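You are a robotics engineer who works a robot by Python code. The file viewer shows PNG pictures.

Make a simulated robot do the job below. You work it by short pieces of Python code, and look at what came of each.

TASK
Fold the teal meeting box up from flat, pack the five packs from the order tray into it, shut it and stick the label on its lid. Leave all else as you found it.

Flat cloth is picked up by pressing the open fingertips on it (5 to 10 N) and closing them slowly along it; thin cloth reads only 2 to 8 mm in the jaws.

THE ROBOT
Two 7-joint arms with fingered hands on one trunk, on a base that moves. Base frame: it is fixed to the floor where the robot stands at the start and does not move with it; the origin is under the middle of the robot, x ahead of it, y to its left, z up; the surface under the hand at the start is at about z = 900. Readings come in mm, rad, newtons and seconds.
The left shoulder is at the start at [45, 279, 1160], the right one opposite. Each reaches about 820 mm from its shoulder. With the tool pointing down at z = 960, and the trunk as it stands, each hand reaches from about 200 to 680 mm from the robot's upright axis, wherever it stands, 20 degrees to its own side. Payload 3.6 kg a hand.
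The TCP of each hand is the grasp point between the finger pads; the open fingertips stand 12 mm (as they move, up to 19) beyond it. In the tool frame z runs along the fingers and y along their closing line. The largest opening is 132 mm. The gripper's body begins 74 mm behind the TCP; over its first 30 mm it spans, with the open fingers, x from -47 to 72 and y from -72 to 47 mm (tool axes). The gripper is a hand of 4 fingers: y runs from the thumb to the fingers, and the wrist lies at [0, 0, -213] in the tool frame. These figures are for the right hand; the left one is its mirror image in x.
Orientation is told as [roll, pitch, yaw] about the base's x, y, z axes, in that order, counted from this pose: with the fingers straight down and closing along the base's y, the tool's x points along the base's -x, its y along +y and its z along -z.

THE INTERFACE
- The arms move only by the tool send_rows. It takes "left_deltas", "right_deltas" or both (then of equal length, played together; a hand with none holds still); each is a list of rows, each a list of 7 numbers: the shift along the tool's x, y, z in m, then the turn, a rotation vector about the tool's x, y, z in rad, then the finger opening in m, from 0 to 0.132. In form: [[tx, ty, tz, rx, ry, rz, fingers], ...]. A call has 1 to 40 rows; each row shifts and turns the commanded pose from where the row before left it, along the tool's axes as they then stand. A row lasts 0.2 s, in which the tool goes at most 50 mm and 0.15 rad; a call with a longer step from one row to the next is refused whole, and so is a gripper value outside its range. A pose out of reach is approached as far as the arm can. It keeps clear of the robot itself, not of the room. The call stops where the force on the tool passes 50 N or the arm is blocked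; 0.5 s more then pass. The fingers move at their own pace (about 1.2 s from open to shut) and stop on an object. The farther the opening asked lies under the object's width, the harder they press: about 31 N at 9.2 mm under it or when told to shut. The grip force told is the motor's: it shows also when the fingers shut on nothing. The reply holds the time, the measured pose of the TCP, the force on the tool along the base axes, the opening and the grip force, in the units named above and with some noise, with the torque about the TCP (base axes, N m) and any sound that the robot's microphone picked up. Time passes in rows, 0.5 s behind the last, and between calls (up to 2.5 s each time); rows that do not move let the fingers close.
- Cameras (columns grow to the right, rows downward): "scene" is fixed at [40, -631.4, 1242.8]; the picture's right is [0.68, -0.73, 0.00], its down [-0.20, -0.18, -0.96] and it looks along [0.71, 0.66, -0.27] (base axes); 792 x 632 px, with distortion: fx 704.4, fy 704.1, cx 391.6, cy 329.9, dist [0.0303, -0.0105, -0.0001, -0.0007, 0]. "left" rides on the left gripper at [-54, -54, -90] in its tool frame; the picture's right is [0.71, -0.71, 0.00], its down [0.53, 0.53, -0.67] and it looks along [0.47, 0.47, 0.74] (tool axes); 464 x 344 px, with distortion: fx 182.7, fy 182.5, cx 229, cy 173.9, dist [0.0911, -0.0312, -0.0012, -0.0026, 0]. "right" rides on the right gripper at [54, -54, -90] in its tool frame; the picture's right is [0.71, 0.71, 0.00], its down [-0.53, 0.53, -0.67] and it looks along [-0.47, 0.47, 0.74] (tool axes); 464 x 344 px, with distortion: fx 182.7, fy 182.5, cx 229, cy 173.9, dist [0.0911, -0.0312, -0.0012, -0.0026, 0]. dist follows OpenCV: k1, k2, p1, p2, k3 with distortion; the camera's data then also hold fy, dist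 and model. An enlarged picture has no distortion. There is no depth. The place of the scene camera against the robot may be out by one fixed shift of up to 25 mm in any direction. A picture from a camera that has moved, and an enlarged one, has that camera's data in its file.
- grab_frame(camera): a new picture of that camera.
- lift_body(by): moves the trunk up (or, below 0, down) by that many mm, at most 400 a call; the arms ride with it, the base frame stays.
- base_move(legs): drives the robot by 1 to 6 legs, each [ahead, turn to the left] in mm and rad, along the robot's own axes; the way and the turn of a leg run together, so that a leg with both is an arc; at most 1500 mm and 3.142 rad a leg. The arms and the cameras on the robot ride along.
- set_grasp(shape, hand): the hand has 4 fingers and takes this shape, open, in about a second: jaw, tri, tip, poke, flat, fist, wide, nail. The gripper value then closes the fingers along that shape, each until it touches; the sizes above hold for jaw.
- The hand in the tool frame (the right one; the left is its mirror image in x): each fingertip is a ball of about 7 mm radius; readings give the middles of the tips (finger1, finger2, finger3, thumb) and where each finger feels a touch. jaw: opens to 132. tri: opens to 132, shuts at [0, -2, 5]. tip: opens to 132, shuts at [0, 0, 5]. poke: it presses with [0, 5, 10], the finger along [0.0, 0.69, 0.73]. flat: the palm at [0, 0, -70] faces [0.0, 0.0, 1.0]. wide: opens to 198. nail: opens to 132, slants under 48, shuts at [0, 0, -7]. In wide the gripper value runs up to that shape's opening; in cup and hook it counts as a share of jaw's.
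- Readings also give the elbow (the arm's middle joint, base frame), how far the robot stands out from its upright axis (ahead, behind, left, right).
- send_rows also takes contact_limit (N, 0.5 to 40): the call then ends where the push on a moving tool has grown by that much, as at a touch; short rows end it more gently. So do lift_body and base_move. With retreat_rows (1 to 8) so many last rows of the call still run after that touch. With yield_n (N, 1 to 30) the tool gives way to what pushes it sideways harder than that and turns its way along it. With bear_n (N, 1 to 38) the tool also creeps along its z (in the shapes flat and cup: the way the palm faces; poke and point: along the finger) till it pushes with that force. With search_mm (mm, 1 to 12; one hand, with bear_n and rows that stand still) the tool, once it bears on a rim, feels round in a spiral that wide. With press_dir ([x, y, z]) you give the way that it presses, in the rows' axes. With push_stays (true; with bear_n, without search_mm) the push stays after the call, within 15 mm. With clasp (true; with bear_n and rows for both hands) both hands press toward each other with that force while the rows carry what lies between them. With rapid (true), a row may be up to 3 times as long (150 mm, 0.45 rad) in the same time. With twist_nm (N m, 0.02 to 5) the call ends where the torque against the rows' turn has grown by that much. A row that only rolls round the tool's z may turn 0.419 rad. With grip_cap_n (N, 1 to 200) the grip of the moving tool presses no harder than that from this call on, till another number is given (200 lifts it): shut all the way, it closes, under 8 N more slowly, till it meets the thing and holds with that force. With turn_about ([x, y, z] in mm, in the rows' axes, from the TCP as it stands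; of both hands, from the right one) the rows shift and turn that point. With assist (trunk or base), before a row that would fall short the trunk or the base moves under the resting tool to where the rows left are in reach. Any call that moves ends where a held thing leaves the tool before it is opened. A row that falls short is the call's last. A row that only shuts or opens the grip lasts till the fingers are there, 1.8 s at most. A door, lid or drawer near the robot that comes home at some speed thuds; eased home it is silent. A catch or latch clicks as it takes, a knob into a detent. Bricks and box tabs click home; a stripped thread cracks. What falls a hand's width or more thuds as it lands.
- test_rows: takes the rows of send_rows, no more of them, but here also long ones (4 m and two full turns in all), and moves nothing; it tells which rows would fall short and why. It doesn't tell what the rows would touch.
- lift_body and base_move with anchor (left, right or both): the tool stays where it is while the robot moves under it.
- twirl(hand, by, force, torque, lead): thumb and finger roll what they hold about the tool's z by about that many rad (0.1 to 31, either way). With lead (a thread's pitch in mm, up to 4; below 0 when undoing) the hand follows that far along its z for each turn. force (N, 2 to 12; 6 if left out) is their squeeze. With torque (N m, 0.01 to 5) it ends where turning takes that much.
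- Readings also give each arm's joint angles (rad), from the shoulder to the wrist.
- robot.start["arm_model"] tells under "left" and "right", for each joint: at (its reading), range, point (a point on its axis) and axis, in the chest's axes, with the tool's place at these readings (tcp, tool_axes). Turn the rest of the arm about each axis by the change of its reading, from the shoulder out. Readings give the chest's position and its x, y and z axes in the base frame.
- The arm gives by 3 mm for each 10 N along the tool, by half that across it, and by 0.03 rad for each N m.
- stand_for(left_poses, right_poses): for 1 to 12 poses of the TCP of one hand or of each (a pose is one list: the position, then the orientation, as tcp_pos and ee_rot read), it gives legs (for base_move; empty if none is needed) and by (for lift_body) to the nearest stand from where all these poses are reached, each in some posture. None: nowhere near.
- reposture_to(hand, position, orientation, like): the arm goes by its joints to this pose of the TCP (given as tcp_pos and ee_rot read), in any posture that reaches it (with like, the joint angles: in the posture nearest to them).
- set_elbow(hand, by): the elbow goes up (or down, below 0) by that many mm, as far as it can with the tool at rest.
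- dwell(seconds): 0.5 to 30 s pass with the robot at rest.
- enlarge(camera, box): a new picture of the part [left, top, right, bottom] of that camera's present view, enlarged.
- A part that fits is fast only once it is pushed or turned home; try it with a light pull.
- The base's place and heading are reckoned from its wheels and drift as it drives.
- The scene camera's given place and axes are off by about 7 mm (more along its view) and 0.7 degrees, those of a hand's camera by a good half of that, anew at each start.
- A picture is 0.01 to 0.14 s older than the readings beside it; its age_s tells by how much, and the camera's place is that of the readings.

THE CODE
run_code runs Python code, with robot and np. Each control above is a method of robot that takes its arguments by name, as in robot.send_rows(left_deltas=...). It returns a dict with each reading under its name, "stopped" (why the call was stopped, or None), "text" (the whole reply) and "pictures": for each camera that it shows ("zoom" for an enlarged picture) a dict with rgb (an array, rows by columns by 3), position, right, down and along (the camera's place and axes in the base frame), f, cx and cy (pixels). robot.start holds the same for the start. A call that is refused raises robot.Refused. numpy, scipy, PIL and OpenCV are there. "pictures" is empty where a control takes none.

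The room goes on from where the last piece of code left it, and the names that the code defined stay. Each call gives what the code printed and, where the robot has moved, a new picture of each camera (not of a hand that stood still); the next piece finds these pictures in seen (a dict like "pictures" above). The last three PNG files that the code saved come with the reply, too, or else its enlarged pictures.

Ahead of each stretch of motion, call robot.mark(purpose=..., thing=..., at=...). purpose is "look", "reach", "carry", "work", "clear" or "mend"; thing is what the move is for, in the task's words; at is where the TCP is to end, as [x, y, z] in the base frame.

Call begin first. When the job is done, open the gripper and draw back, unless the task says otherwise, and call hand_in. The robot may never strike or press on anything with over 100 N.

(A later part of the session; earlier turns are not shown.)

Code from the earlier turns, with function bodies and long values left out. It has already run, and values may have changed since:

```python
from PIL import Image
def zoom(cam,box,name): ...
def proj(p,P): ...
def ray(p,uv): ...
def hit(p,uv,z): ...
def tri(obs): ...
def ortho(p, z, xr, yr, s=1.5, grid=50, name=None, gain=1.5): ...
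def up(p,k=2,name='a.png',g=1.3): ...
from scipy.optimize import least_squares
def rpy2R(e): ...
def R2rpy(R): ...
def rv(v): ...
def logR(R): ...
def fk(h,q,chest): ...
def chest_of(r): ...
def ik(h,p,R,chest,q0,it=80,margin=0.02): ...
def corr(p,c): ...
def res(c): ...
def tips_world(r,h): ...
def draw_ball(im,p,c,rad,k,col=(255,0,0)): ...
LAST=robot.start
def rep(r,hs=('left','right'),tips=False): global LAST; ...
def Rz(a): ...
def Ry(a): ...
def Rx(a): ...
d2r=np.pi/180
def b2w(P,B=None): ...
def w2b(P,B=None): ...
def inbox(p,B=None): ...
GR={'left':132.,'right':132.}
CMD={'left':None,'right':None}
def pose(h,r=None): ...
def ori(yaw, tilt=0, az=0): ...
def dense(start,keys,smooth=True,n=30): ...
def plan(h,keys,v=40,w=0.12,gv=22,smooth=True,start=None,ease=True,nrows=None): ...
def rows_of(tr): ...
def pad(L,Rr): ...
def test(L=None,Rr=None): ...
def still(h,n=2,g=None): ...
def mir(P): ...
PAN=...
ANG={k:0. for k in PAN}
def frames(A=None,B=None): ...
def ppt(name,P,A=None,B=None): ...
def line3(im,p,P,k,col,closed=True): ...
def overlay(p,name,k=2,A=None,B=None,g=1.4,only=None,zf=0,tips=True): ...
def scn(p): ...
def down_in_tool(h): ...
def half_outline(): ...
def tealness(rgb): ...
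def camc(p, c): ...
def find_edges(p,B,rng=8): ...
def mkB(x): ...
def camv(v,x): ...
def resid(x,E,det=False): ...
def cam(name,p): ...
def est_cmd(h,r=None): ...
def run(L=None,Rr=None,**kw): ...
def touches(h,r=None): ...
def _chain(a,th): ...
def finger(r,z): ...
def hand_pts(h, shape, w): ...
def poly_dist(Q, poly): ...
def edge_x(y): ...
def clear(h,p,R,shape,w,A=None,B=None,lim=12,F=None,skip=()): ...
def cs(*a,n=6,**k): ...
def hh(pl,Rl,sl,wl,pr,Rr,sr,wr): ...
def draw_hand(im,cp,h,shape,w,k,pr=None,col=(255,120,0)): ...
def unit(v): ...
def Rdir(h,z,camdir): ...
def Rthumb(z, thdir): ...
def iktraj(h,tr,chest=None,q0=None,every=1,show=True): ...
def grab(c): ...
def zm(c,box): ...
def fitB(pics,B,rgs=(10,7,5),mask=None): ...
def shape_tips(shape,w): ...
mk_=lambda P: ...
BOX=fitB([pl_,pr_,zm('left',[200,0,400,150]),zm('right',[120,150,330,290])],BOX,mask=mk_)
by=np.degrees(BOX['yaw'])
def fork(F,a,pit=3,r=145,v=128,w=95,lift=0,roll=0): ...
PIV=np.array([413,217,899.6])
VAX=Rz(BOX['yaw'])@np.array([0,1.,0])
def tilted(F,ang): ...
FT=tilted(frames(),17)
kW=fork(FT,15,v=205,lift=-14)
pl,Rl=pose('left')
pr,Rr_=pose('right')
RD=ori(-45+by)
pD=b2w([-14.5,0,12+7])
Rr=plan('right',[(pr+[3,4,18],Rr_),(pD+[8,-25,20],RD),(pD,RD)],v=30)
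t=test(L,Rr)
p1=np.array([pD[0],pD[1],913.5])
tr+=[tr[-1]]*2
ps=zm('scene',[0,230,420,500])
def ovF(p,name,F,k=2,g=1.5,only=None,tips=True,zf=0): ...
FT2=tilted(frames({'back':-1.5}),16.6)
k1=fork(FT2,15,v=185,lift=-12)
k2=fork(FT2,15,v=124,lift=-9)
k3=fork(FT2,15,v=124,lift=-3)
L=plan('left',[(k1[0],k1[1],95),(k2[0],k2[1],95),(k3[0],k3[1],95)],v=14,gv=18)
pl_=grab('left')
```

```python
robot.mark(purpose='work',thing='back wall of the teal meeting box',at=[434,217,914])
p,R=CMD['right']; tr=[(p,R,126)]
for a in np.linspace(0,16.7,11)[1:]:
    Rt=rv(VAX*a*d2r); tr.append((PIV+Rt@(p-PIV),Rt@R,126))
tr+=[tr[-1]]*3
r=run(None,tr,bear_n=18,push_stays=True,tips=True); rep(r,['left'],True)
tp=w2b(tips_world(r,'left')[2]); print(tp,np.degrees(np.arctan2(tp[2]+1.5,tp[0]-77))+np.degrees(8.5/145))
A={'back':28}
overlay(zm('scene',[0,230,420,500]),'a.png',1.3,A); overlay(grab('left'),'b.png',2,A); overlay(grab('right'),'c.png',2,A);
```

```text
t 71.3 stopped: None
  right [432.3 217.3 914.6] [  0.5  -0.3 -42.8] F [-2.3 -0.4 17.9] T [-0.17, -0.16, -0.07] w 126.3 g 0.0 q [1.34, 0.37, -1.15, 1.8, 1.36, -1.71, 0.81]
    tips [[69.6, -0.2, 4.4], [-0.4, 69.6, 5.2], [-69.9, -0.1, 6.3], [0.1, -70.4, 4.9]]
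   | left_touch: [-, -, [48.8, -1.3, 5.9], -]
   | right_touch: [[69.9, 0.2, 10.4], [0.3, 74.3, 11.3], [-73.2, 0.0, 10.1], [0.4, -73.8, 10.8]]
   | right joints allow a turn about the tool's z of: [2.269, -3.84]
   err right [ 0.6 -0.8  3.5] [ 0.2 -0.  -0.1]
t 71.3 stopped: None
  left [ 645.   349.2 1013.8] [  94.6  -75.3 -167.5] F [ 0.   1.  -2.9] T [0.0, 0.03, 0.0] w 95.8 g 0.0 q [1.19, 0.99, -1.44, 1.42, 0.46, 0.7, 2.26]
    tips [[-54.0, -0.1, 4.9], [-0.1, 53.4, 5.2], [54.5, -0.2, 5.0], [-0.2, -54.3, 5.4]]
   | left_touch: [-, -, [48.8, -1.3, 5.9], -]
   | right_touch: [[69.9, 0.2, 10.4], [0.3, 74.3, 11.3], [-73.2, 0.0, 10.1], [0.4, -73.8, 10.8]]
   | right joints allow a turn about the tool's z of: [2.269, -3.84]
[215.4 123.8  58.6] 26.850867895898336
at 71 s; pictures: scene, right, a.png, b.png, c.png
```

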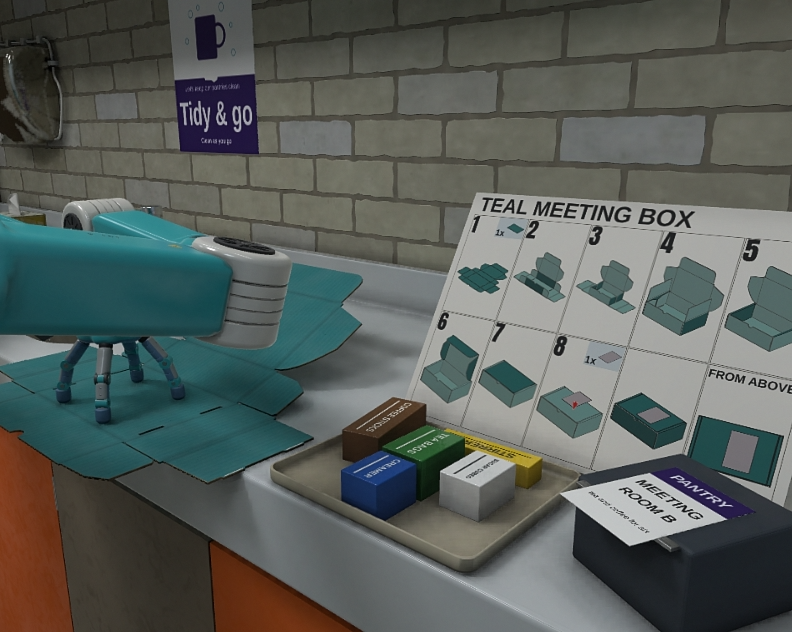

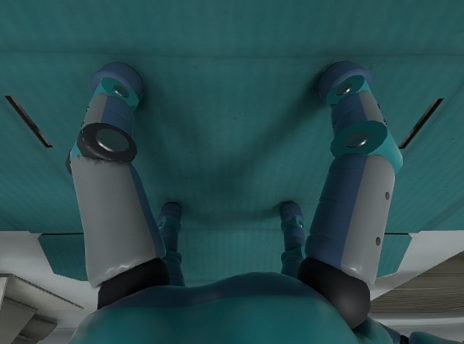

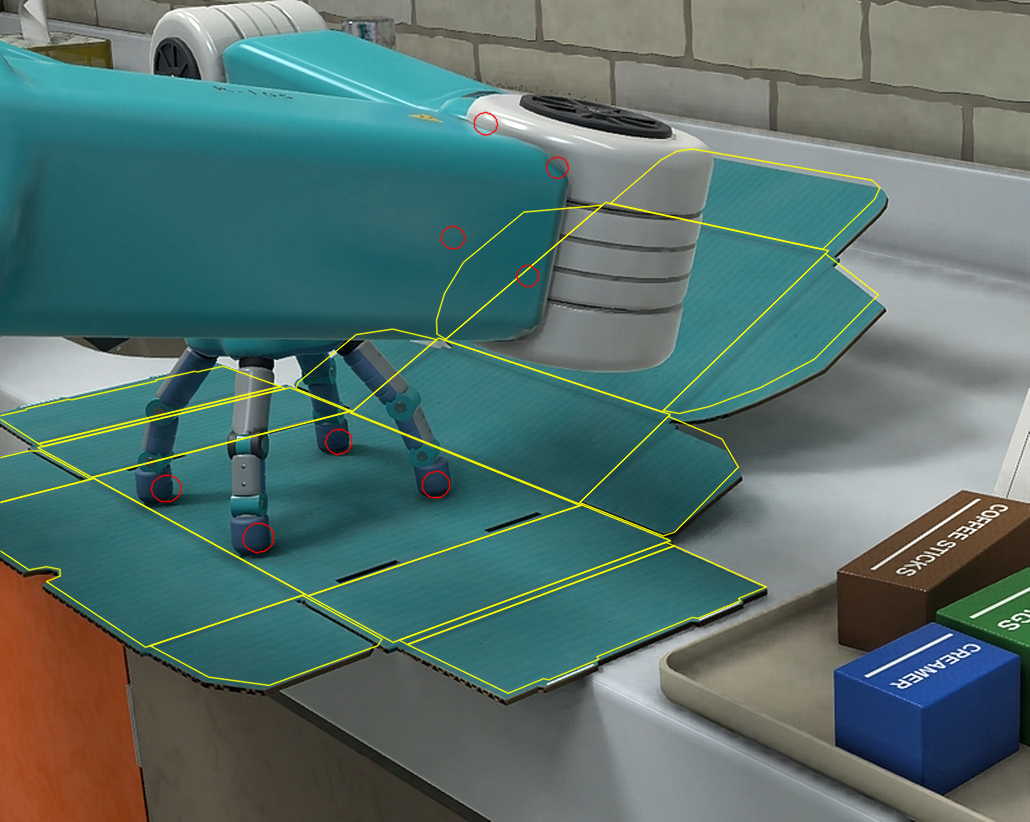

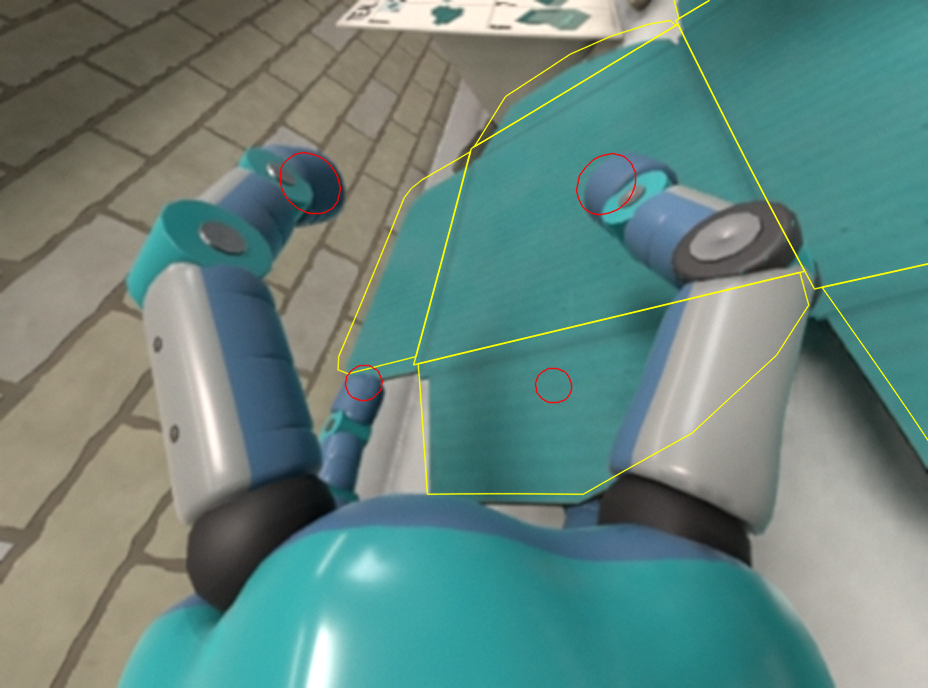

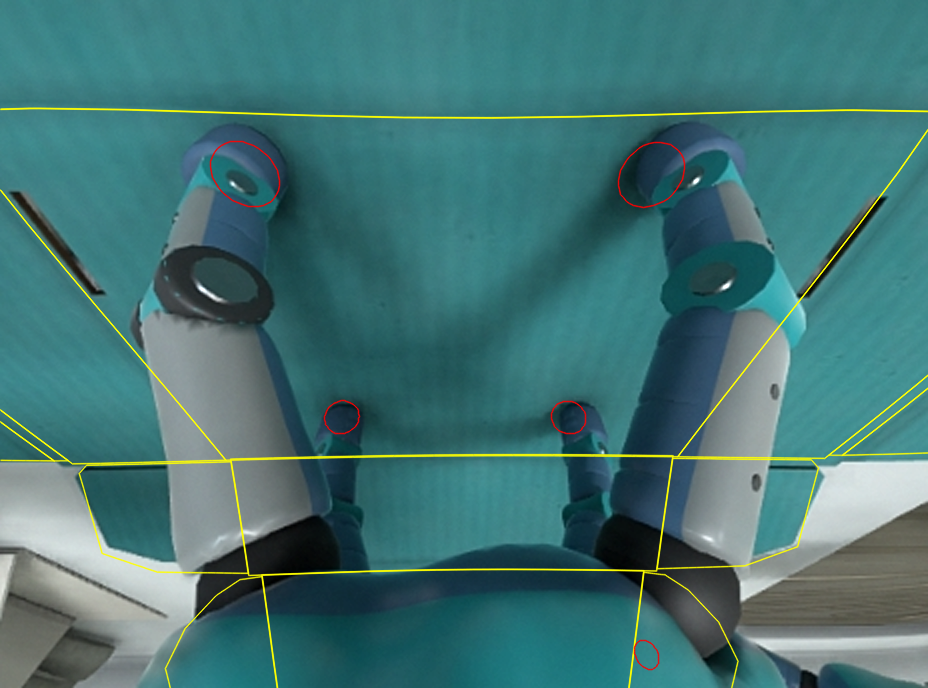

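```python
robot.mark(purpose='work',thing='back wall of the teal meeting box',at=[470,345,1045])
def forkphi(f,**k):
    return fork(frames({'back':f}),np.interp(f,[27,75,100,130],[15,2,-3,-8]),r=np.interp(f,[27,60],[149,142]),**{'v':124,**k})
ks=[forkphi(f) for f in (38,50,60,70,80,90,97)]
L=plan('left',ks,v=13,w=0.09); t=test(L)
for f in (50,80,97): print(f,cs('left',*forkphi(f),'jaw',95,{'back':f}),'|',cs('right',*pose('right'),'jaw',126,{'back':f},lim=25,skip=('base','front')),hh(*forkphi(f),'jaw',95,*pose('right'),'jaw',126))
r=run(L,tips=True); rep(r,['right'])
A={'back':97}
overlay(zm('scene',[0,80,480,480]),'a.png',1.3,A); overlay(grab('left'),'b.png',2,A); overlay(grab('right'),'c.png',2,A);
```

```text
every row is in reach
left fingertips at the last pose, as now bent (base frame): [[405.0, 332.0, 1027.0], [452.0, 334.0, 1088.0], [512.0, 341.0, 1041.0], [465.0, 339.0, 981.0]]
50 f3.P-fL:-1 f3.tip-fL:-0 f3.tip-lid:11 | f3.tip-table:3 (92, 'th.D', 'f2.M')
80 f3.P-fL:-1 f3.tip-fL:0 f3.tip-lid:11 | f3.tip-table:3 (70, 'f1.tip', 'neck')
97 f3.P-fL:-1 f3.tip-fL:-0 f3.tip-lid:11 | f3.tip-table:3 wrist-tuck:10 wrist-lid:12 (65, 'f2.tip', 'wrist')
t 75.3 stopped: None
  left [ 458.2  340.3 1035.8] [  87.7    7.  -174.9] F [ 1.5  2.  -0.5] T [-0.03, 0.04, 0.07] w 94.8 g 0.0 q [0.83, 1.29, -1.07, 2.11, 0.03, 0.49, 1.1]
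    tips [[-54.6, -0.3, 5.4], [-0.1, 53.4, 5.2], [54.5, -0.2, 5.0], [-0.2, -54.3, 5.4]]
   | left_touch: [-, -, [48.7, 0.2, 5.3], -]
   | right_touch: [[74.0, 0.2, 11.3], [-0.2, 73.1, 11.2], [-73.5, -0.8, 10.0], [-0.1, -73.6, 10.8]]
   | left joints allow a turn about the tool's z of: [5.236, -2.793]
   err left [ 0.  -3.1 -0.7] [0.2 0.2 0.4]
t 75.3 stopped: None
  right [432.4 217.4 914.2] [  0.    0.1 -42.7] F [ 0.2 -0.5 17.9] T [-0.21, 0.17, -0.01] w 125.9 g 0.0 q [1.34, 0.37, -1.15, 1.79, 1.37, -1.71, 0.81]
   | left_touch: [-, -, [48.7, 0.2, 5.3], -]
   | right_touch: [[74.0, 0.2, 11.3], [-0.2, 73.1, 11.2], [-73.5, -0.8, 10.0], [-0.1, -73.6, 10.8]]
   | left joints allow a turn about the tool's z of: [5.236, -2.793]
at 75 s; pictures: scene, left, a.png, b.png, c.png
```

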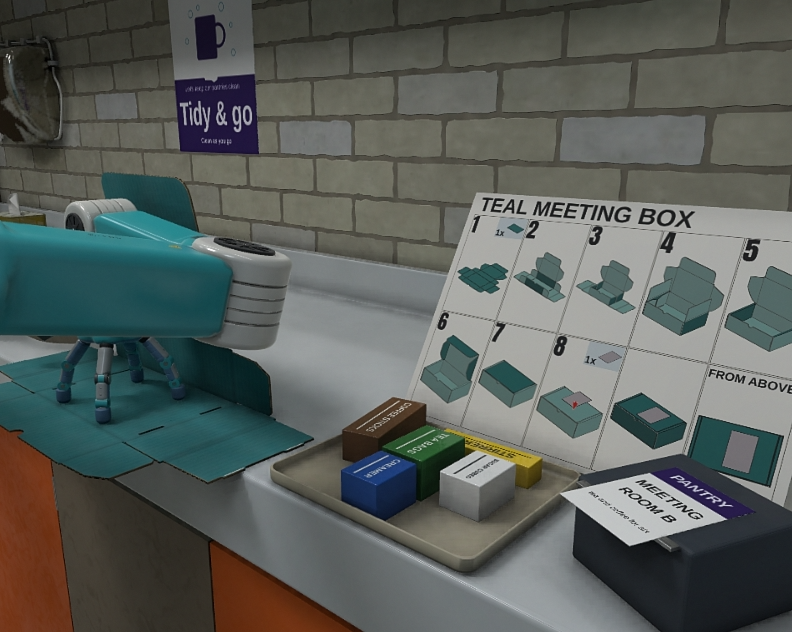

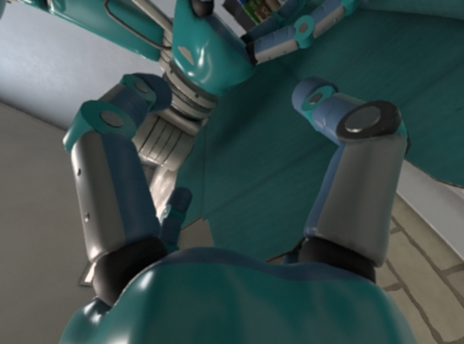

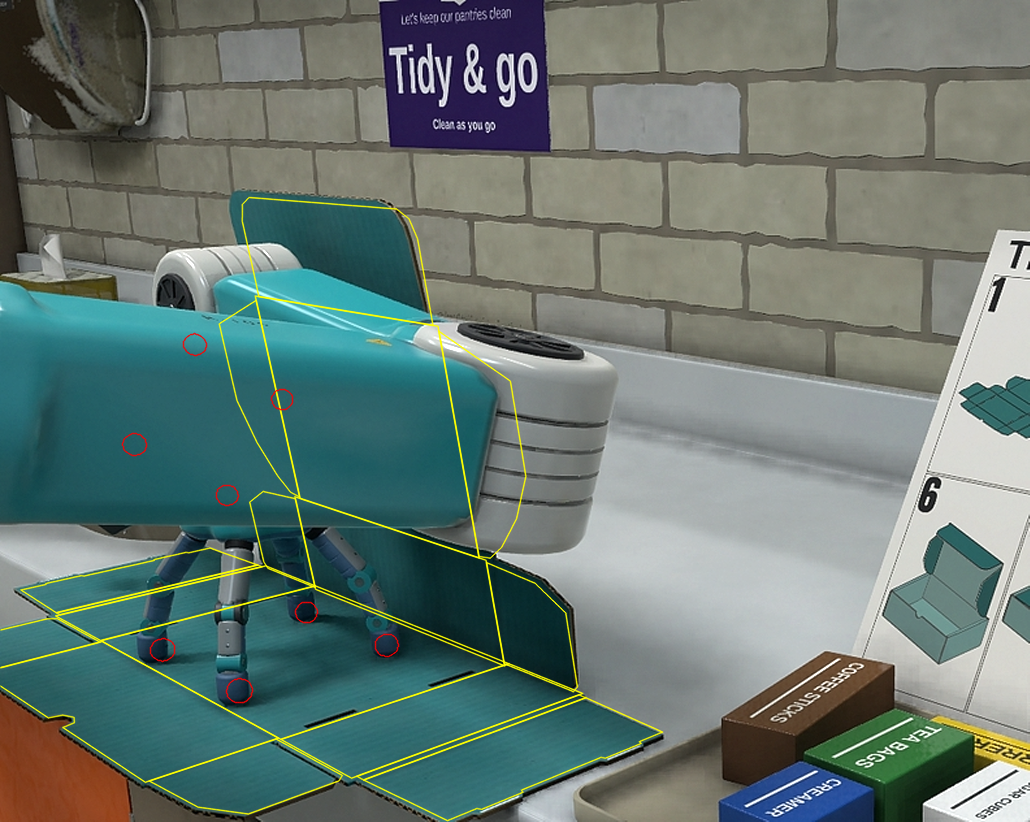

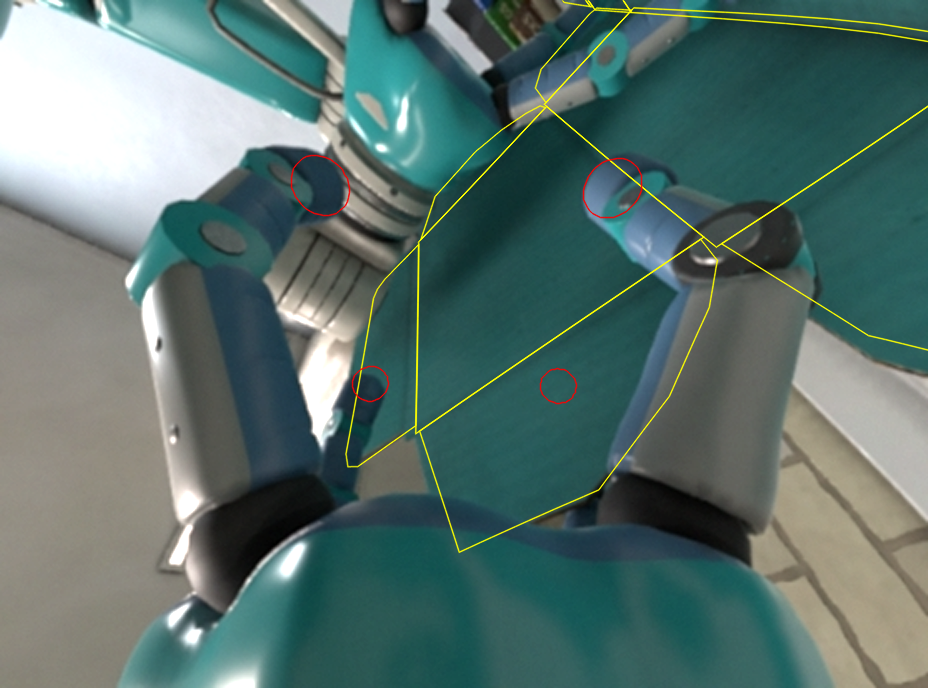

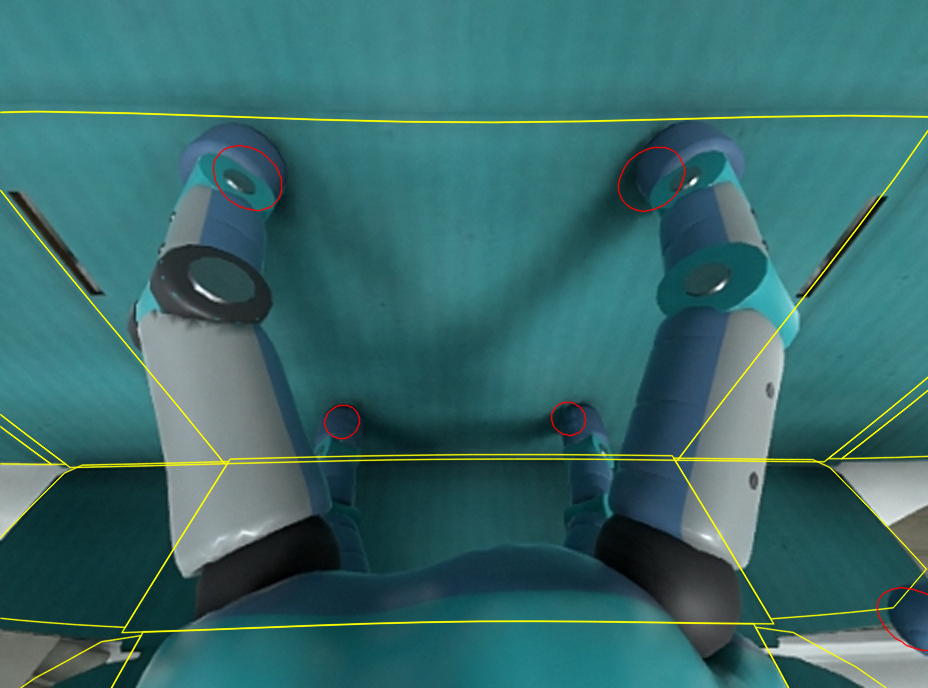

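```python
L=plan('left',[forkphi(f) for f in (88,80,72)],v=13,w=0.09)
r=run(L,tips=True)
A={'back':80}
ps=zm('scene',[0,130,420,480]); overlay(ps,'a.png',1.3,A); pl_=grab('left'); overlay(pl_,'b.png',2,A); pr_=grab('right'); overlay(pr_,'c.png',2,A);
```

```text
t 77.2 stopped: None
  left [ 520.4  347.2 1047.8] [  91.8  -18.2 -175. ] F [-0.3 -0.3 -0.3] T [0.0, -0.02, -0.02] w 94.4 g 0.0 q [0.98, 1.21, -1.17, 1.86, 0.17, 0.66, 1.46]
    tips [[-54.6, -0.3, 5.4], [-0.1, 53.4, 5.2], [54.5, -0.2, 5.0], [-0.2, -54.3, 5.4]]
   | left_touch: [-, -, [48.7, -0.5, 4.8], -]
   | right_touch: [[72.9, 0.2, 11.5], [-0.3, 73.3, 11.2], [-74.4, -0.3, 10.6], [-0.2, -74.1, 10.4]]
   | left joints allow a turn about the tool's z of: [5.585, -2.094]
   err left [-0.8  1.8 -2.5] [-0.   0.1  0.1]
at 77 s; pictures: scene, left, a.png, b.png, c.png
```

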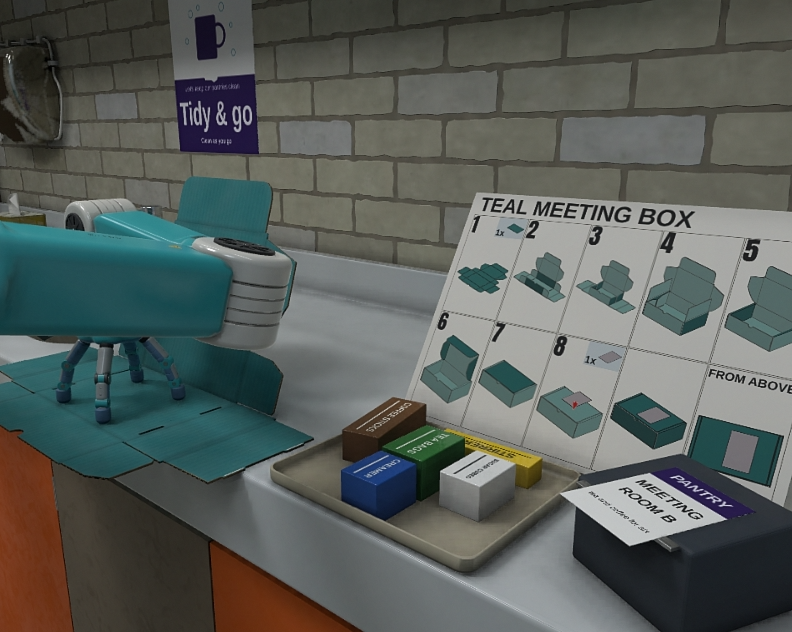

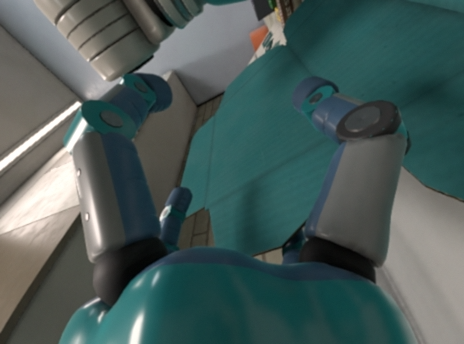

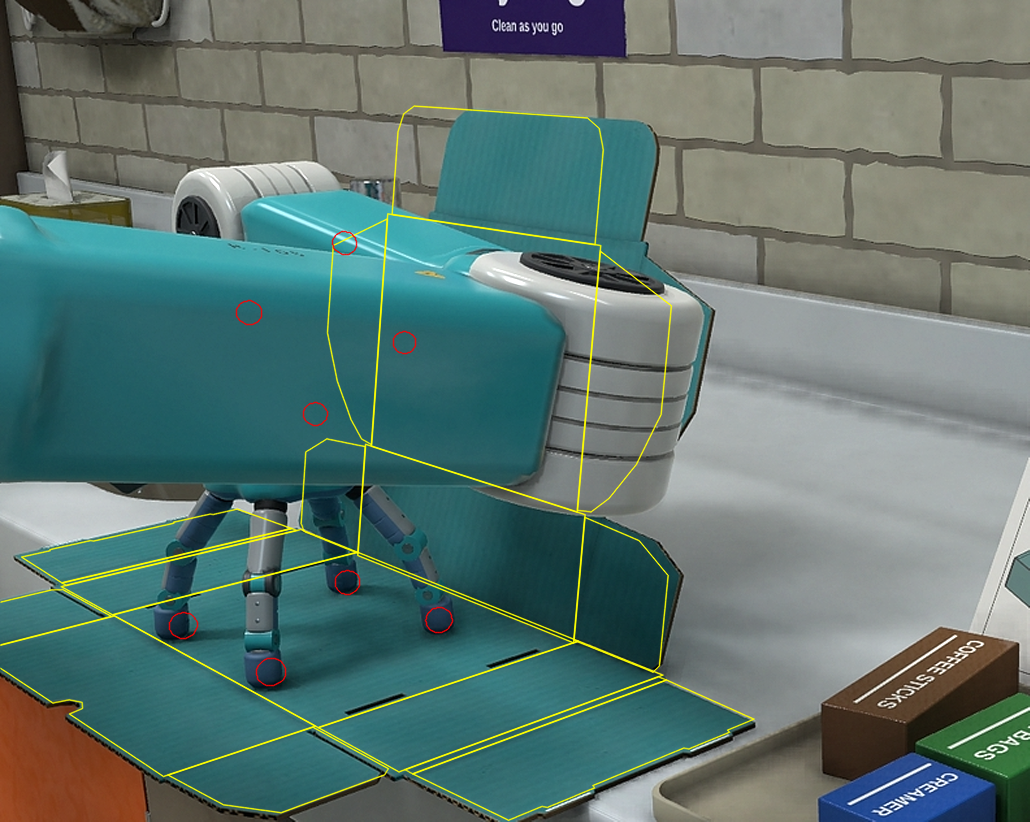

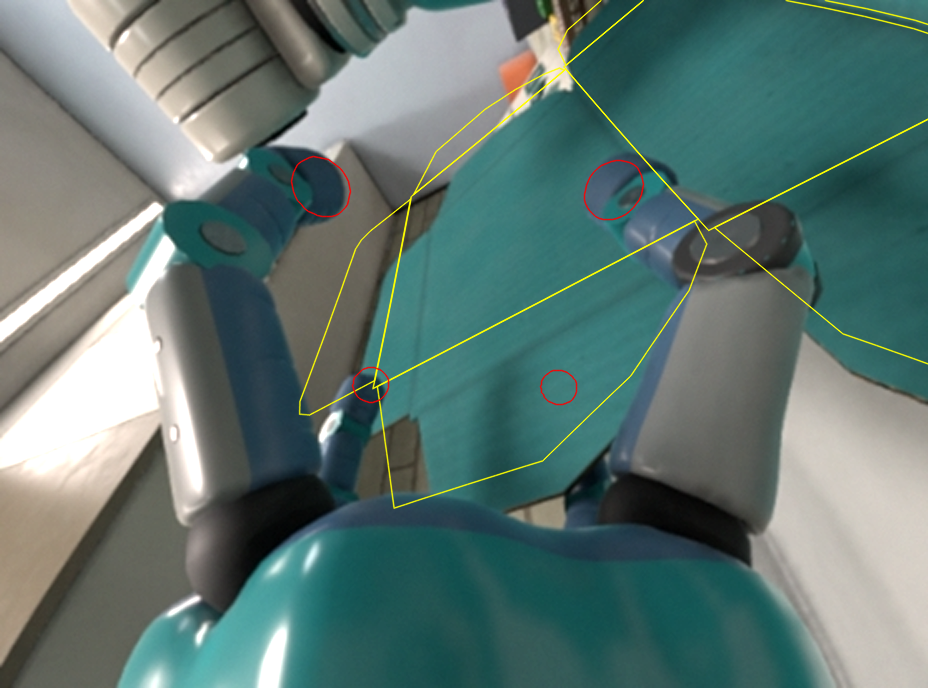

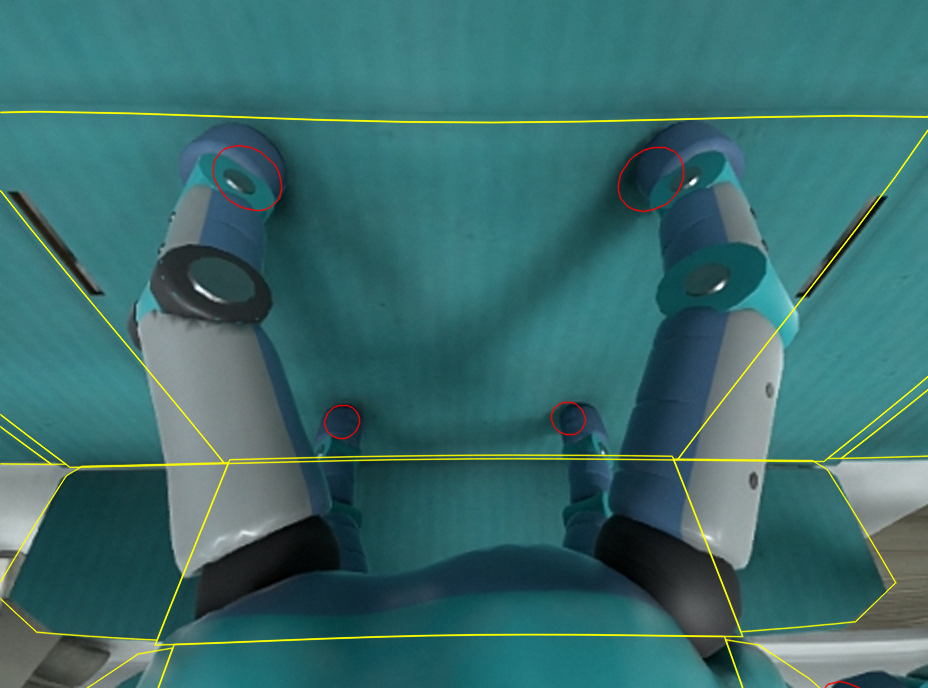

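```python
def seg_clear(a,b,rad,F,names):
    W=a+(b-a)*np.linspace(0,1,12)[:,None]; best=(1e9,None)
    for n in names:
        Rn,t=F[n]; Q=(W-t)@Rn; d=np.hypot(np.maximum(poly_dist(Q[:,:2],PAN[n][3]),0),np.maximum(np.abs(Q[:,2]+1.5)-1.5,0)).min()-rad
        if d<best[0]: best=(round(d),n)
    return best
_hp=hand_pts
def hand_pts(h,shape,w):
    S,lab=_hp(h,shape,w)
    for i,l in enumerate(lab):
        if l=='wrist': S[i,3]=50
        if l=='neck': S[i,3]=38
    S[-2,:3]=[60*(1 if h=='right' else -1),-60,-100]
    return S,lab
def hold2(h,uv,yaw,tilt,az,w,B=None,dz=0):
    R=ori(yaw,tilt,az); r=w/2+7; T=np.array([[r,0,5],[0,r,5],[-r,0,5],[0,-r,5.]])@R.T; i=np.argsort(T[:,2])[:2]
    return b2w([uv[0],uv[1],8+dz],B)-T[i].mean(0),R
F128=frames({'back':128,'lid':4}); ch=chest_of(LAST)
for tilt,az,w,u in ((38,205,40,-8),(42,195,40,-8),(45,195,30,-8),(45,185,30,-8),(48,200,30,-8),(45,210,30,-8)):
    p,R=hold2('right',(u,-15),az-225,tilt,az,w); q,e,_=ik('right',p,R,ch,LAST['right_joint angles']); pts=fk('right',q,ch)[2]
    print(tilt,az,w,cs('right',p,R,'jaw',w,F=F128,lim=20,n=8),seg_clear(pts[3],pts[5],38,F128,['lid','tuck','fR']),q.round(2),round(e),pts[5].round())
```

```text
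38 205 40 wrist-tuck:-31 neck-tuck:-17 neck-lid:-12 palm-lid:-12 f3.M-back:-6 f1.tip-base:1 th.tip-base:1 f1.tip-table:4 (-25, 'tuck') [ 1.3  0.6 -1.4  2.3  0.7 -1.5  0.7] 0 [ 333.  151. 1094.]
42 195 40 wrist-tuck:-11 f3.M-lid:-8 palm-lid:-7 f3.M-back:-1 f1.D-base:1 th.D-base:1 neck-tuck:1 f1.D-table:4 (-15, 'tuck') [ 1.4  0.5 -1.4  2.3  0.6 -1.7  1. ] 0 [ 314.  168. 1085.]
45 195 30 f3.M-lid:-1 f1.D-base:-0 th.D-base:-0 palm-lid:2 f1.D-table:3 wrist-tuck:3 f3.M-back:6 neck-tuck:14 (-6, 'tuck') [ 1.4  0.5 -1.5  2.3  0.5 -1.7  1. ] 0 [ 303.  165. 1076.]
45 185 30 f1.D-base:-0 th.D-base:-0 f1.D-table:3 f3.M-lid:3 palm-lid:3 wrist-tuck:6 f3.M-back:11 f2.D-back:14 (-15, 'tuck') [ 1.4  0.4 -1.5  2.2  0.6 -1.8  1.2] 0 [ 298.  189. 1076.]
48 200 30 f3.M-lid:-1 f1.D-base:-1 th.D-base:-1 f1.D-table:2 palm-lid:5 f3.M-back:6 cam-front:10 wrist-tuck:12 (6, 'tuck') [ 1.3  0.5 -1.5  2.3  0.4 -1.6  1. ] 0 [ 298.  150. 1068.]
45 210 30 f3.M-lid:-6 wrist-tuck:-6 palm-lid:-2 f1.D-base:-0 th.D-base:-0 f3.M-back:2 f1.D-table:3 neck-tuck:6 (0, 'tuck') [ 1.3  0.6 -1.4  2.3  0.5 -1.5  0.7] 0 [ 317.  130. 1076.]
at 77 s; pictures: none, as the robot has not moved
```

```python
res_=[]
for tilt in (42,46):
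  for az in (200,215,230,245):
    for w in (10,30):
      for v in (-15,-50,-85):
        p,R=hold2('right',(-8,v),az-225,tilt,az,w); c=[x for x in clear('right',p,R,'jaw',w,F=F128,lim=60) if x[2] in('lid','tuck','fR','back','eBR')]
        q,e,_=ik('right',p,R,ch,LAST['right_joint angles']); pts=fk('right',q,ch)[2]; sc_=seg_clear(pts[3],pts[5],38,F128,['lid','tuck','fR'])
        res_.append((min(c[0][0],sc_[0]),tilt,az,w,v,c[0],sc_,round(e),q[3].round(2)))
for x_ in sorted(res_,key=lambda x:-x[0])[:14]: print(x_)
```

```text
(np.float64(8.9), 46, 200, 10, -50, (np.float64(8.9), 'palm', 'lid'), (19, 'tuck'), 0, np.float64(2.41))
(np.float64(8.9), 46, 200, 10, -85, (np.float64(8.9), 'palm', 'lid'), (31, 'tuck'), 0, np.float64(2.48))
(6, 46, 200, 10, -15, (np.float64(8.9), 'palm', 'lid'), (6, 'tuck'), 0, np.float64(2.33))
(np.float64(4.0), 46, 215, 10, -50, (np.float64(4.0), 'palm', 'lid'), (19, 'tuck'), 0, np.float64(2.43))
(np.float64(4.0), 46, 215, 10, -85, (np.float64(4.0), 'palm', 'fR'), (44, 'tuck'), 0, np.float64(2.49))
(np.float64(2.3), 42, 200, 10, -85, (np.float64(2.3), 'palm', 'fR'), (16, 'tuck'), 0, np.float64(2.46))
(np.float64(-1.3), 46, 215, 10, -15, (np.float64(-1.3), 'wrist', 'tuck'), (10, 'tuck'), 0, np.float64(2.36))
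(np.float64(-2.2), 46, 200, 30, -15, (np.float64(-2.2), 'f3.M', 'lid'), (0, 'tuck'), 0, np.float64(2.32))
(np.float64(-2.2), 46, 200, 30, -50, (np.float64(-2.2), 'f3.M', 'lid'), (13, 'tuck'), 0, np.float64(2.4))
(np.float64(-2.2), 46, 200, 30, -85, (np.float64(-2.2), 'f3.M', 'fR'), (24, 'tuck'), 0, np.float64(2.47))
(np.float64(-2.8), 42, 215, 10, -85, (np.float64(-2.8), 'palm', 'fR'), (31, 'tuck'), 0, np.float64(2.46))
(np.float64(-3.4), 42, 200, 10, -50, (np.float64(-3.4), 'wrist', 'tuck'), (5, 'tuck'), 0, np.float64(2.39))
(np.float64(-4.7), 46, 230, 10, -50, (np.float64(-4.7), 'palm', 'fR'), (20, 'fR'), 0, np.float64(2.4))
(np.float64(-4.7), 46, 230, 10, -85, (np.float64(-4.7), 'palm', 'fR'), (30, 'fR'), 0, np.float64(2.44))
at 77 s; pictures: none, as the robot has not moved
```

```python
robot.mark(purpose='reach',thing='teal meeting box',at=[440,182,918])
pH,RH=hold2('right',(-10,-35),-25,46,200,14,dz=2)
pr,Rr_=pose('right')
Rr=plan('right',[(pr+[0,0,16],Rr_,120),(pH+[-3,8,22],ori(-32,28,200),50),(pH,RH,14)],v=14,w=0.1,gv=16)
t=test(None,Rr)
for k in Rr: print(cs('right',k[0],k[1],'jaw',k[2],{'back':71},n=1),end=' | ')
if 'every row' in t['text']:
    r=run(None,Rr)
    robot.mark(purpose='work',thing='teal meeting box',at=list(pH))
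    r=run(None,still('right',7),bear_n=25,press_dir=down_in_tool('right'),push_stays=True,tips=True)
    print([None if x is None else w2b(x) for x in touches('right')])
    overlay(zm('scene',[0,130,420,480]),'a.png',1.3,{'back':71})
```

```text
every row is in reach
right fingertips at the last pose, as now bent (base frame): [[396.0, 218.0, 881.0], [461.0, 242.0, 952.0], [494.0, 149.0, 953.0], [430.0, 125.0, 882.0]]
th.tip-base:-6 | th.tip-base:0 |  |  |  |  |  |  |  |  |  | th.D-base:5 | f1.D-base:1 | t 80.2 stopped: None
  right [442.  183.1 919.8] [ 35.9 -30.8 -35.3] F [ 0.2 -0.2  0.2] T [0.02, -0.02, 0.03] w 14.9 g 0.1 q [1.29, 0.57, -1.47, 2.38, 0.44, -1.66, 0.91]
   | right joints allow a turn about the tool's z of: [3.491, -3.142]
   err right [-0.6  0.3 -3.3] [-0.3 -0.1 -0.2]
t 80.9 stopped: stopped in row 1 (right hand): the held thing left the tool; the commanded pose is now the measured one
  right [441.2 183.4 918.4] [ 36.  -30.8 -35.4] F [ 0.4 -0.6  3.7] T [-0.03, 0.03, -0.02] w 13.2 g 0.0 q [1.29, 0.57, -1.47, 2.38, 0.44, -1.66, 0.91]
    tips [[11.1, 0.0, 5.1], [-0.7, 13.2, 4.9], [-13.2, -0.1, 5.0], [-0.9, -12.8, 3.9]]
   | left_touch: [-, -, [42.1, 1.2, -52.7], -]
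   | right_touch: [[16.0, -4.7, 9.1], -, -, [3.7, -11.9, 12.3]]
   | right joints allow a turn about the tool's z of: [3.491, -3.142]
   | stopped in row 1 (right hand): the held thing left the tool; the commanded pose is now the measured one
   err right [-0.8  0.3 -1.4] [ 0.1  0.  -0. ]
[array([-14.1, -26.9,  -1. ]), None, None, array([ -5.3, -38.5,  -0.6])]
at 81 s; pictures: scene, right, a.png
```

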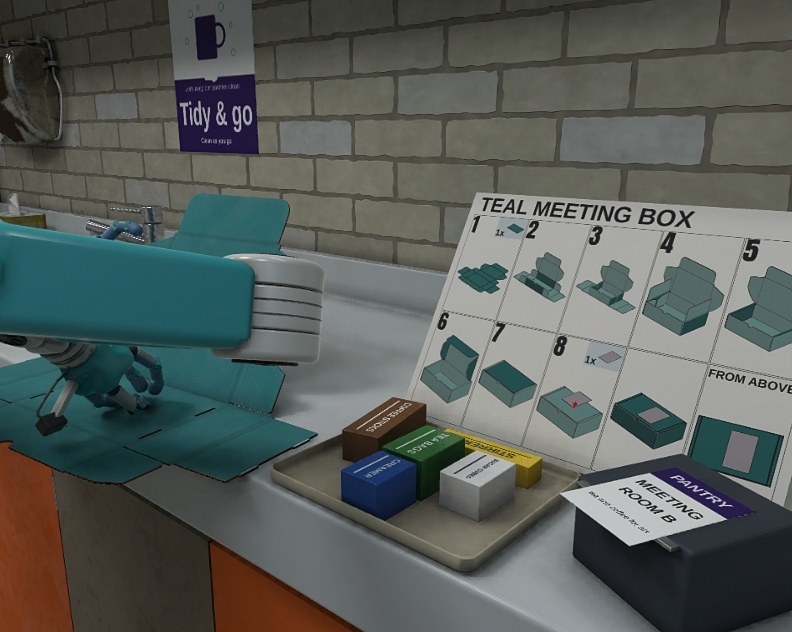

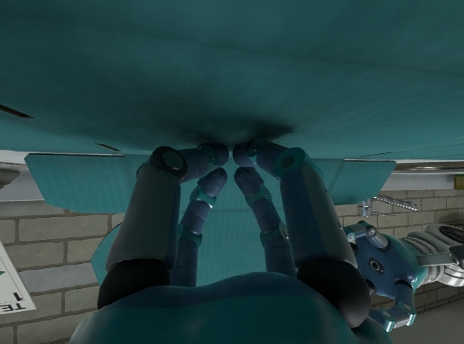

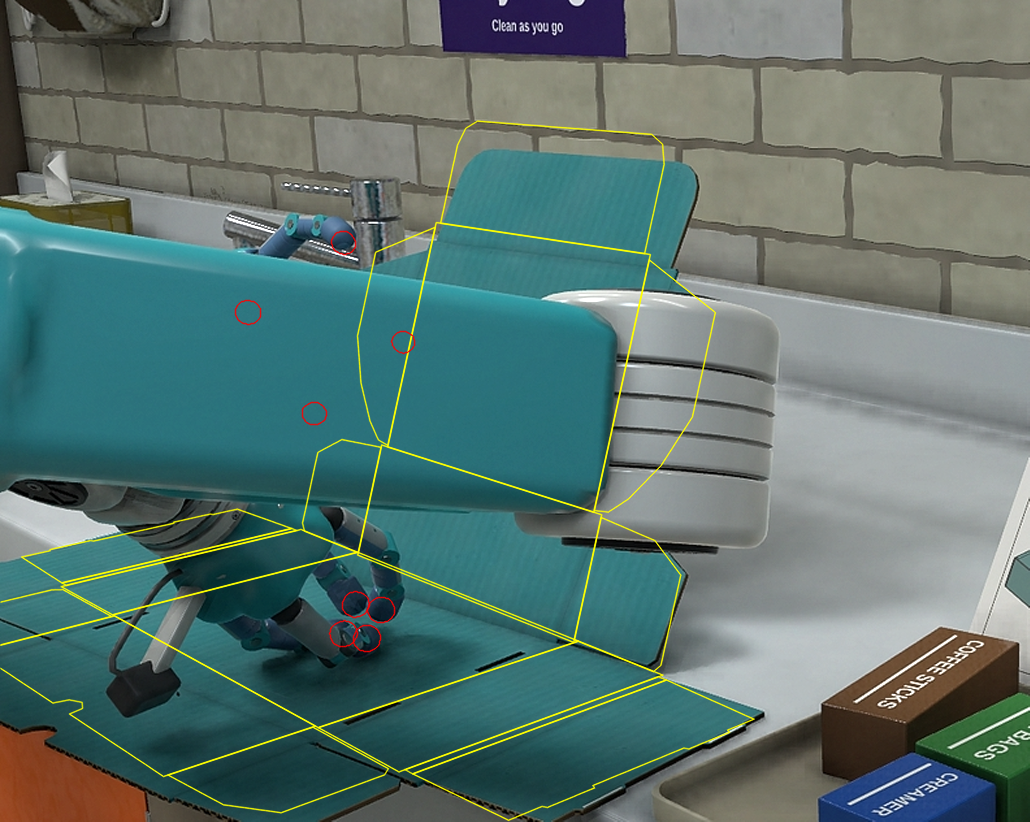

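```python
r=run(None,still('right',7),bear_n=25,press_dir=down_in_tool('right'),push_stays=True,tips=True); rep(r,['left'])
ps=zm('scene',[0,330,340,500]); pl_=grab('left'); pr_=grab('right')
ortho(inbox(ps),0,(-200,150),(-300,300),1.7,name='a.png',grid=25); up(pl_,2,'b.png'); up(pr_,2,'c.png');
```

```text
t 82.8 stopped: None
  right [440.5 183.6 918.8] [ 36.8 -31.  -35.8] F [-2.3 -2.4 24.9] T [-0.04, 0.07, -0.01] w 14.0 g 0.1 q [1.28, 0.57, -1.47, 2.38, 0.41, -1.65, 0.91]
    tips [[10.6, 0.1, 4.3], [-0.7, 13.2, 4.9], [-13.2, -0.1, 5.0], [0.1, -10.8, 3.3]]
   | left_touch: [-, -, [42.2, 0.4, -53.2], -]
   | right_touch: [[15.2, -3.8, 7.6], -, -, [3.1, -11.3, 10.4]]
   | right joints allow a turn about the tool's z of: [3.491, -2.967]
   err right [-0.9  0.   1.2] [ 0.4 -0.6 -0.1]
t 82.8 stopped: None
  left [ 519.6  348.3 1047.1] [  91.8  -18.  -174.9] F [0.6 0.2 0. ] T [0.04, -0.03, -0.01] w 95.3 g 0.1 q [0.98, 1.21, -1.17, 1.86, 0.17, 0.66, 1.46]
   | left_touch: [-, -, [42.2, 0.4, -53.2], -]
   | right_touch: [[15.2, -3.8, 7.6], -, -, [3.1, -11.3, 10.4]]
   | right joints allow a turn about the tool's z of: [3.491, -2.967]
at 83 s; pictures: scene, a.png, b.png, c.png
```

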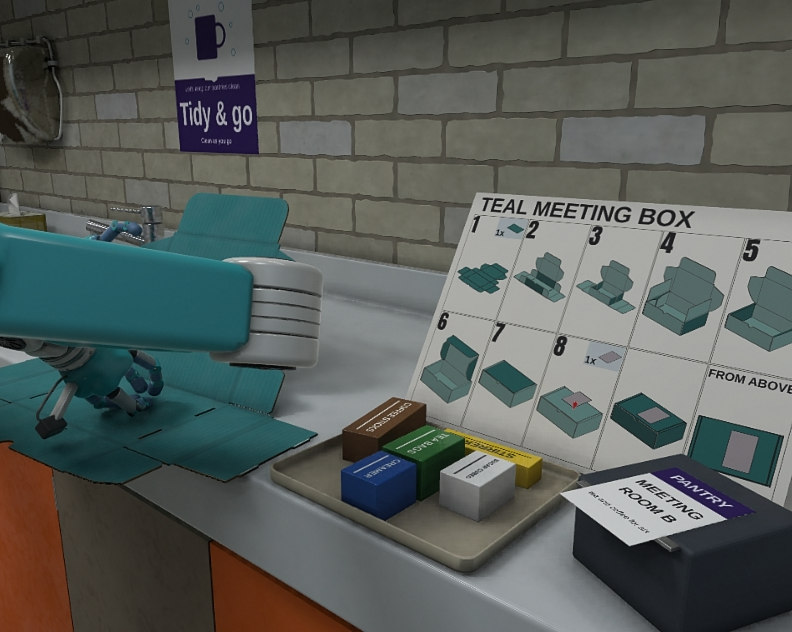

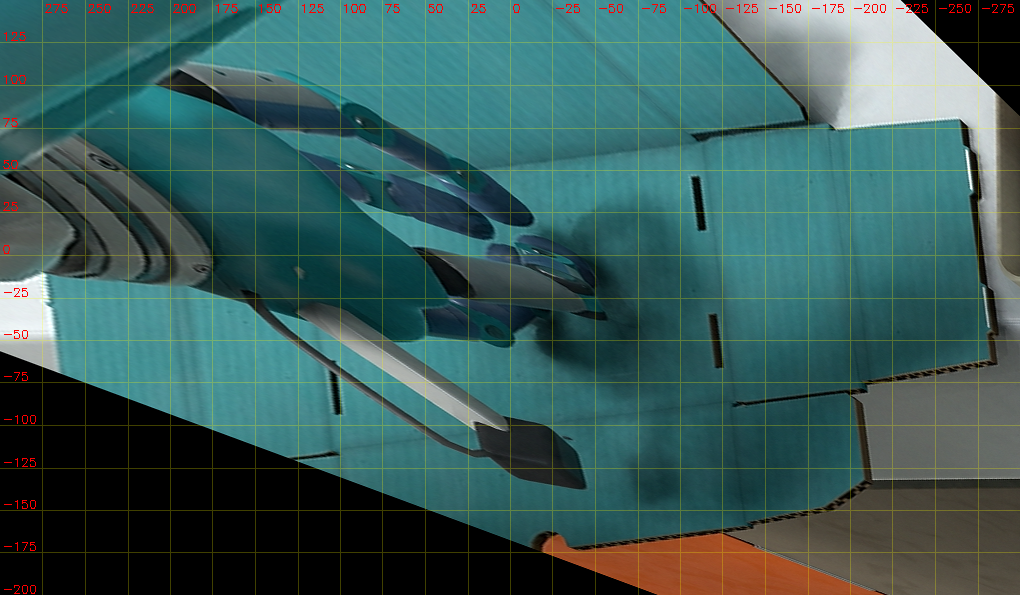

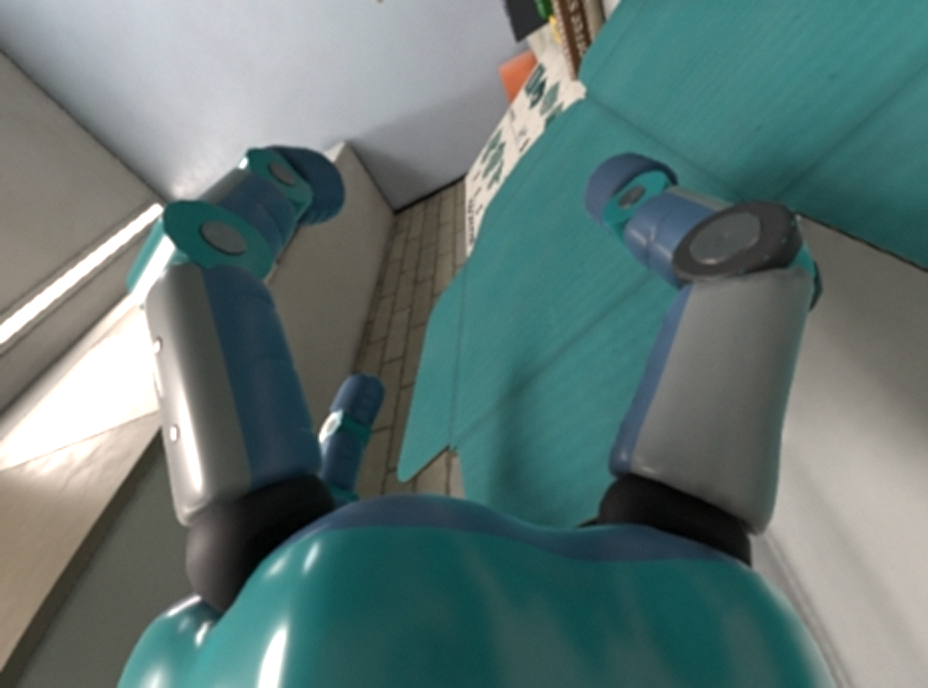

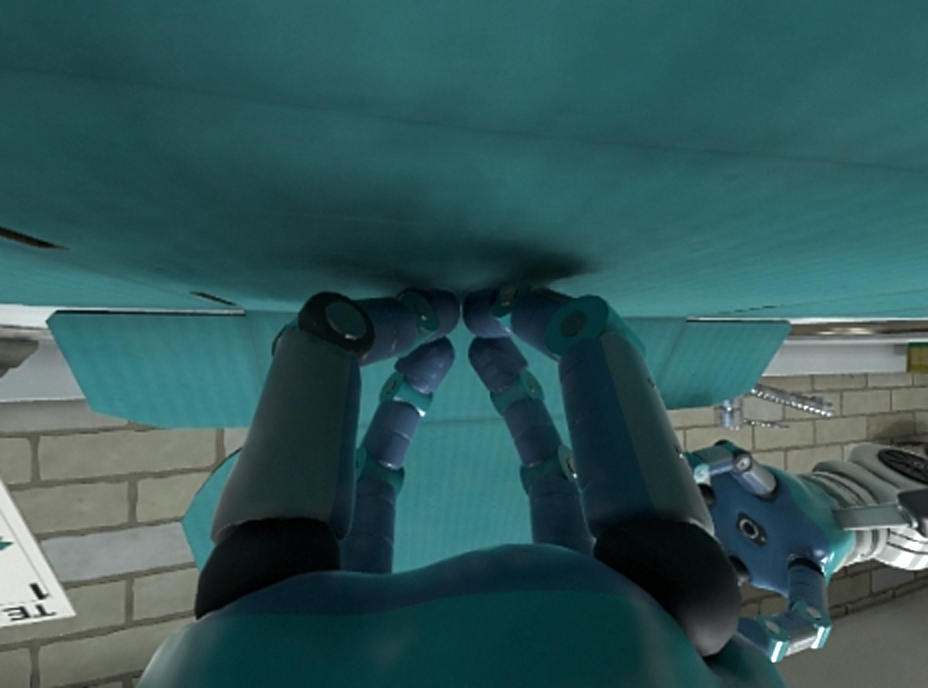

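```python
BOX=dict(c=np.array([423.7,212.2,902.5]),yaw=9*d2r)
BOX=fitB([ps],BOX,mask=lambda P:P[0]<76)
def fitang(obs,names,A0=None,B=None,free_box=False):
    # obs: (pic,k,panel,(u,v[,z]),(px,py))
    A={**ANG,**(A0 or {})}; B=B or BOX
    def mk(x):
        a=dict(A); a.update(zip(names,x)); b=B
        if free_box: b=dict(c=B['c']+[x[-3],x[-2],0],yaw=B['yaw']+x[-1]*d2r)
        return a,b
    def rs(x):
        a,b=mk(x); F=frames(a,b); o=[]
        for p,k,n,P,uv in obs:
            P=np.r_[P,0][:3]; o.append((proj(p,F[n][0]@P+F[n][1])+0.5)*k-0.5-uv)
        return np.concatenate(o)
    s=least_squares(rs,[A[n] for n in names]+([0,0,0] if free_box else [])); a,b=mk(s.x)
    print({n:round(a[n],1) for n in names},(b['c'],round(np.degrees(b['yaw']),2)) if free_box else '','res',rs(s.x).round(0)); return a,b
robot.mark(purpose='clear',thing='lid of the teal meeting box',at=[540,425,1030])
pl,Rl=pose('left'); Fq=frames({'back':57}); n_=Fq['lid'][0][:,2]; vdir=Rz(BOX['yaw'])[:,1]
print(((tips_world(LAST,'left')-Fq['lid'][1])@Fq['lid'][0]))
L=plan('left',[(pl-n_*14+vdir*22,Rl),(pl-n_*26+vdir*85,Rl,120)],v=14)
r=run(L,tips=True)
ps=zm('scene',[0,130,420,500]); overlay(ps,'a.png',1.3,{'back':55}); pl_=grab('left'); overlay(pl_,'b.png',2,{'back':55}); pr_=grab('right'); overlay(pr_,'c.png',2,{'back':55});
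```

```text
fit [424.1 209.5] 9.15 [(47, 0.24)]
[[206.6 120.2  97.9]
 [272.4 117.2  59.1]
 [234.7 113.2  -7.3]
 [168.3 115.9  31.6]]
t 85.6 stopped: None
  left [ 529.8  434.6 1032.5] [  91.8  -18.  -175. ] F [-0.3  0.4  0.5] T [-0.01, 0.0, -0.01] w 120.4 g 0.1 q [0.91, 1.31, -1.16, 1.7, 0.17, 0.94, 1.46]
    tips [[-67.3, -0.6, 6.0], [0.1, 67.4, 5.2], [67.2, 0.2, 5.1], [-0.1, -67.3, 5.1]]
   | right_touch: [[16.8, -4.4, 9.9], -, -, [3.8, -13.1, 11.2]]
   | left joints allow a turn about the tool's z of: [5.411, -1.92]
   err left [ 2.2 -1.1 -0.4] [-0.   0.  -0.1]
at 86 s; pictures: scene, left, a.png, b.png, c.png
```

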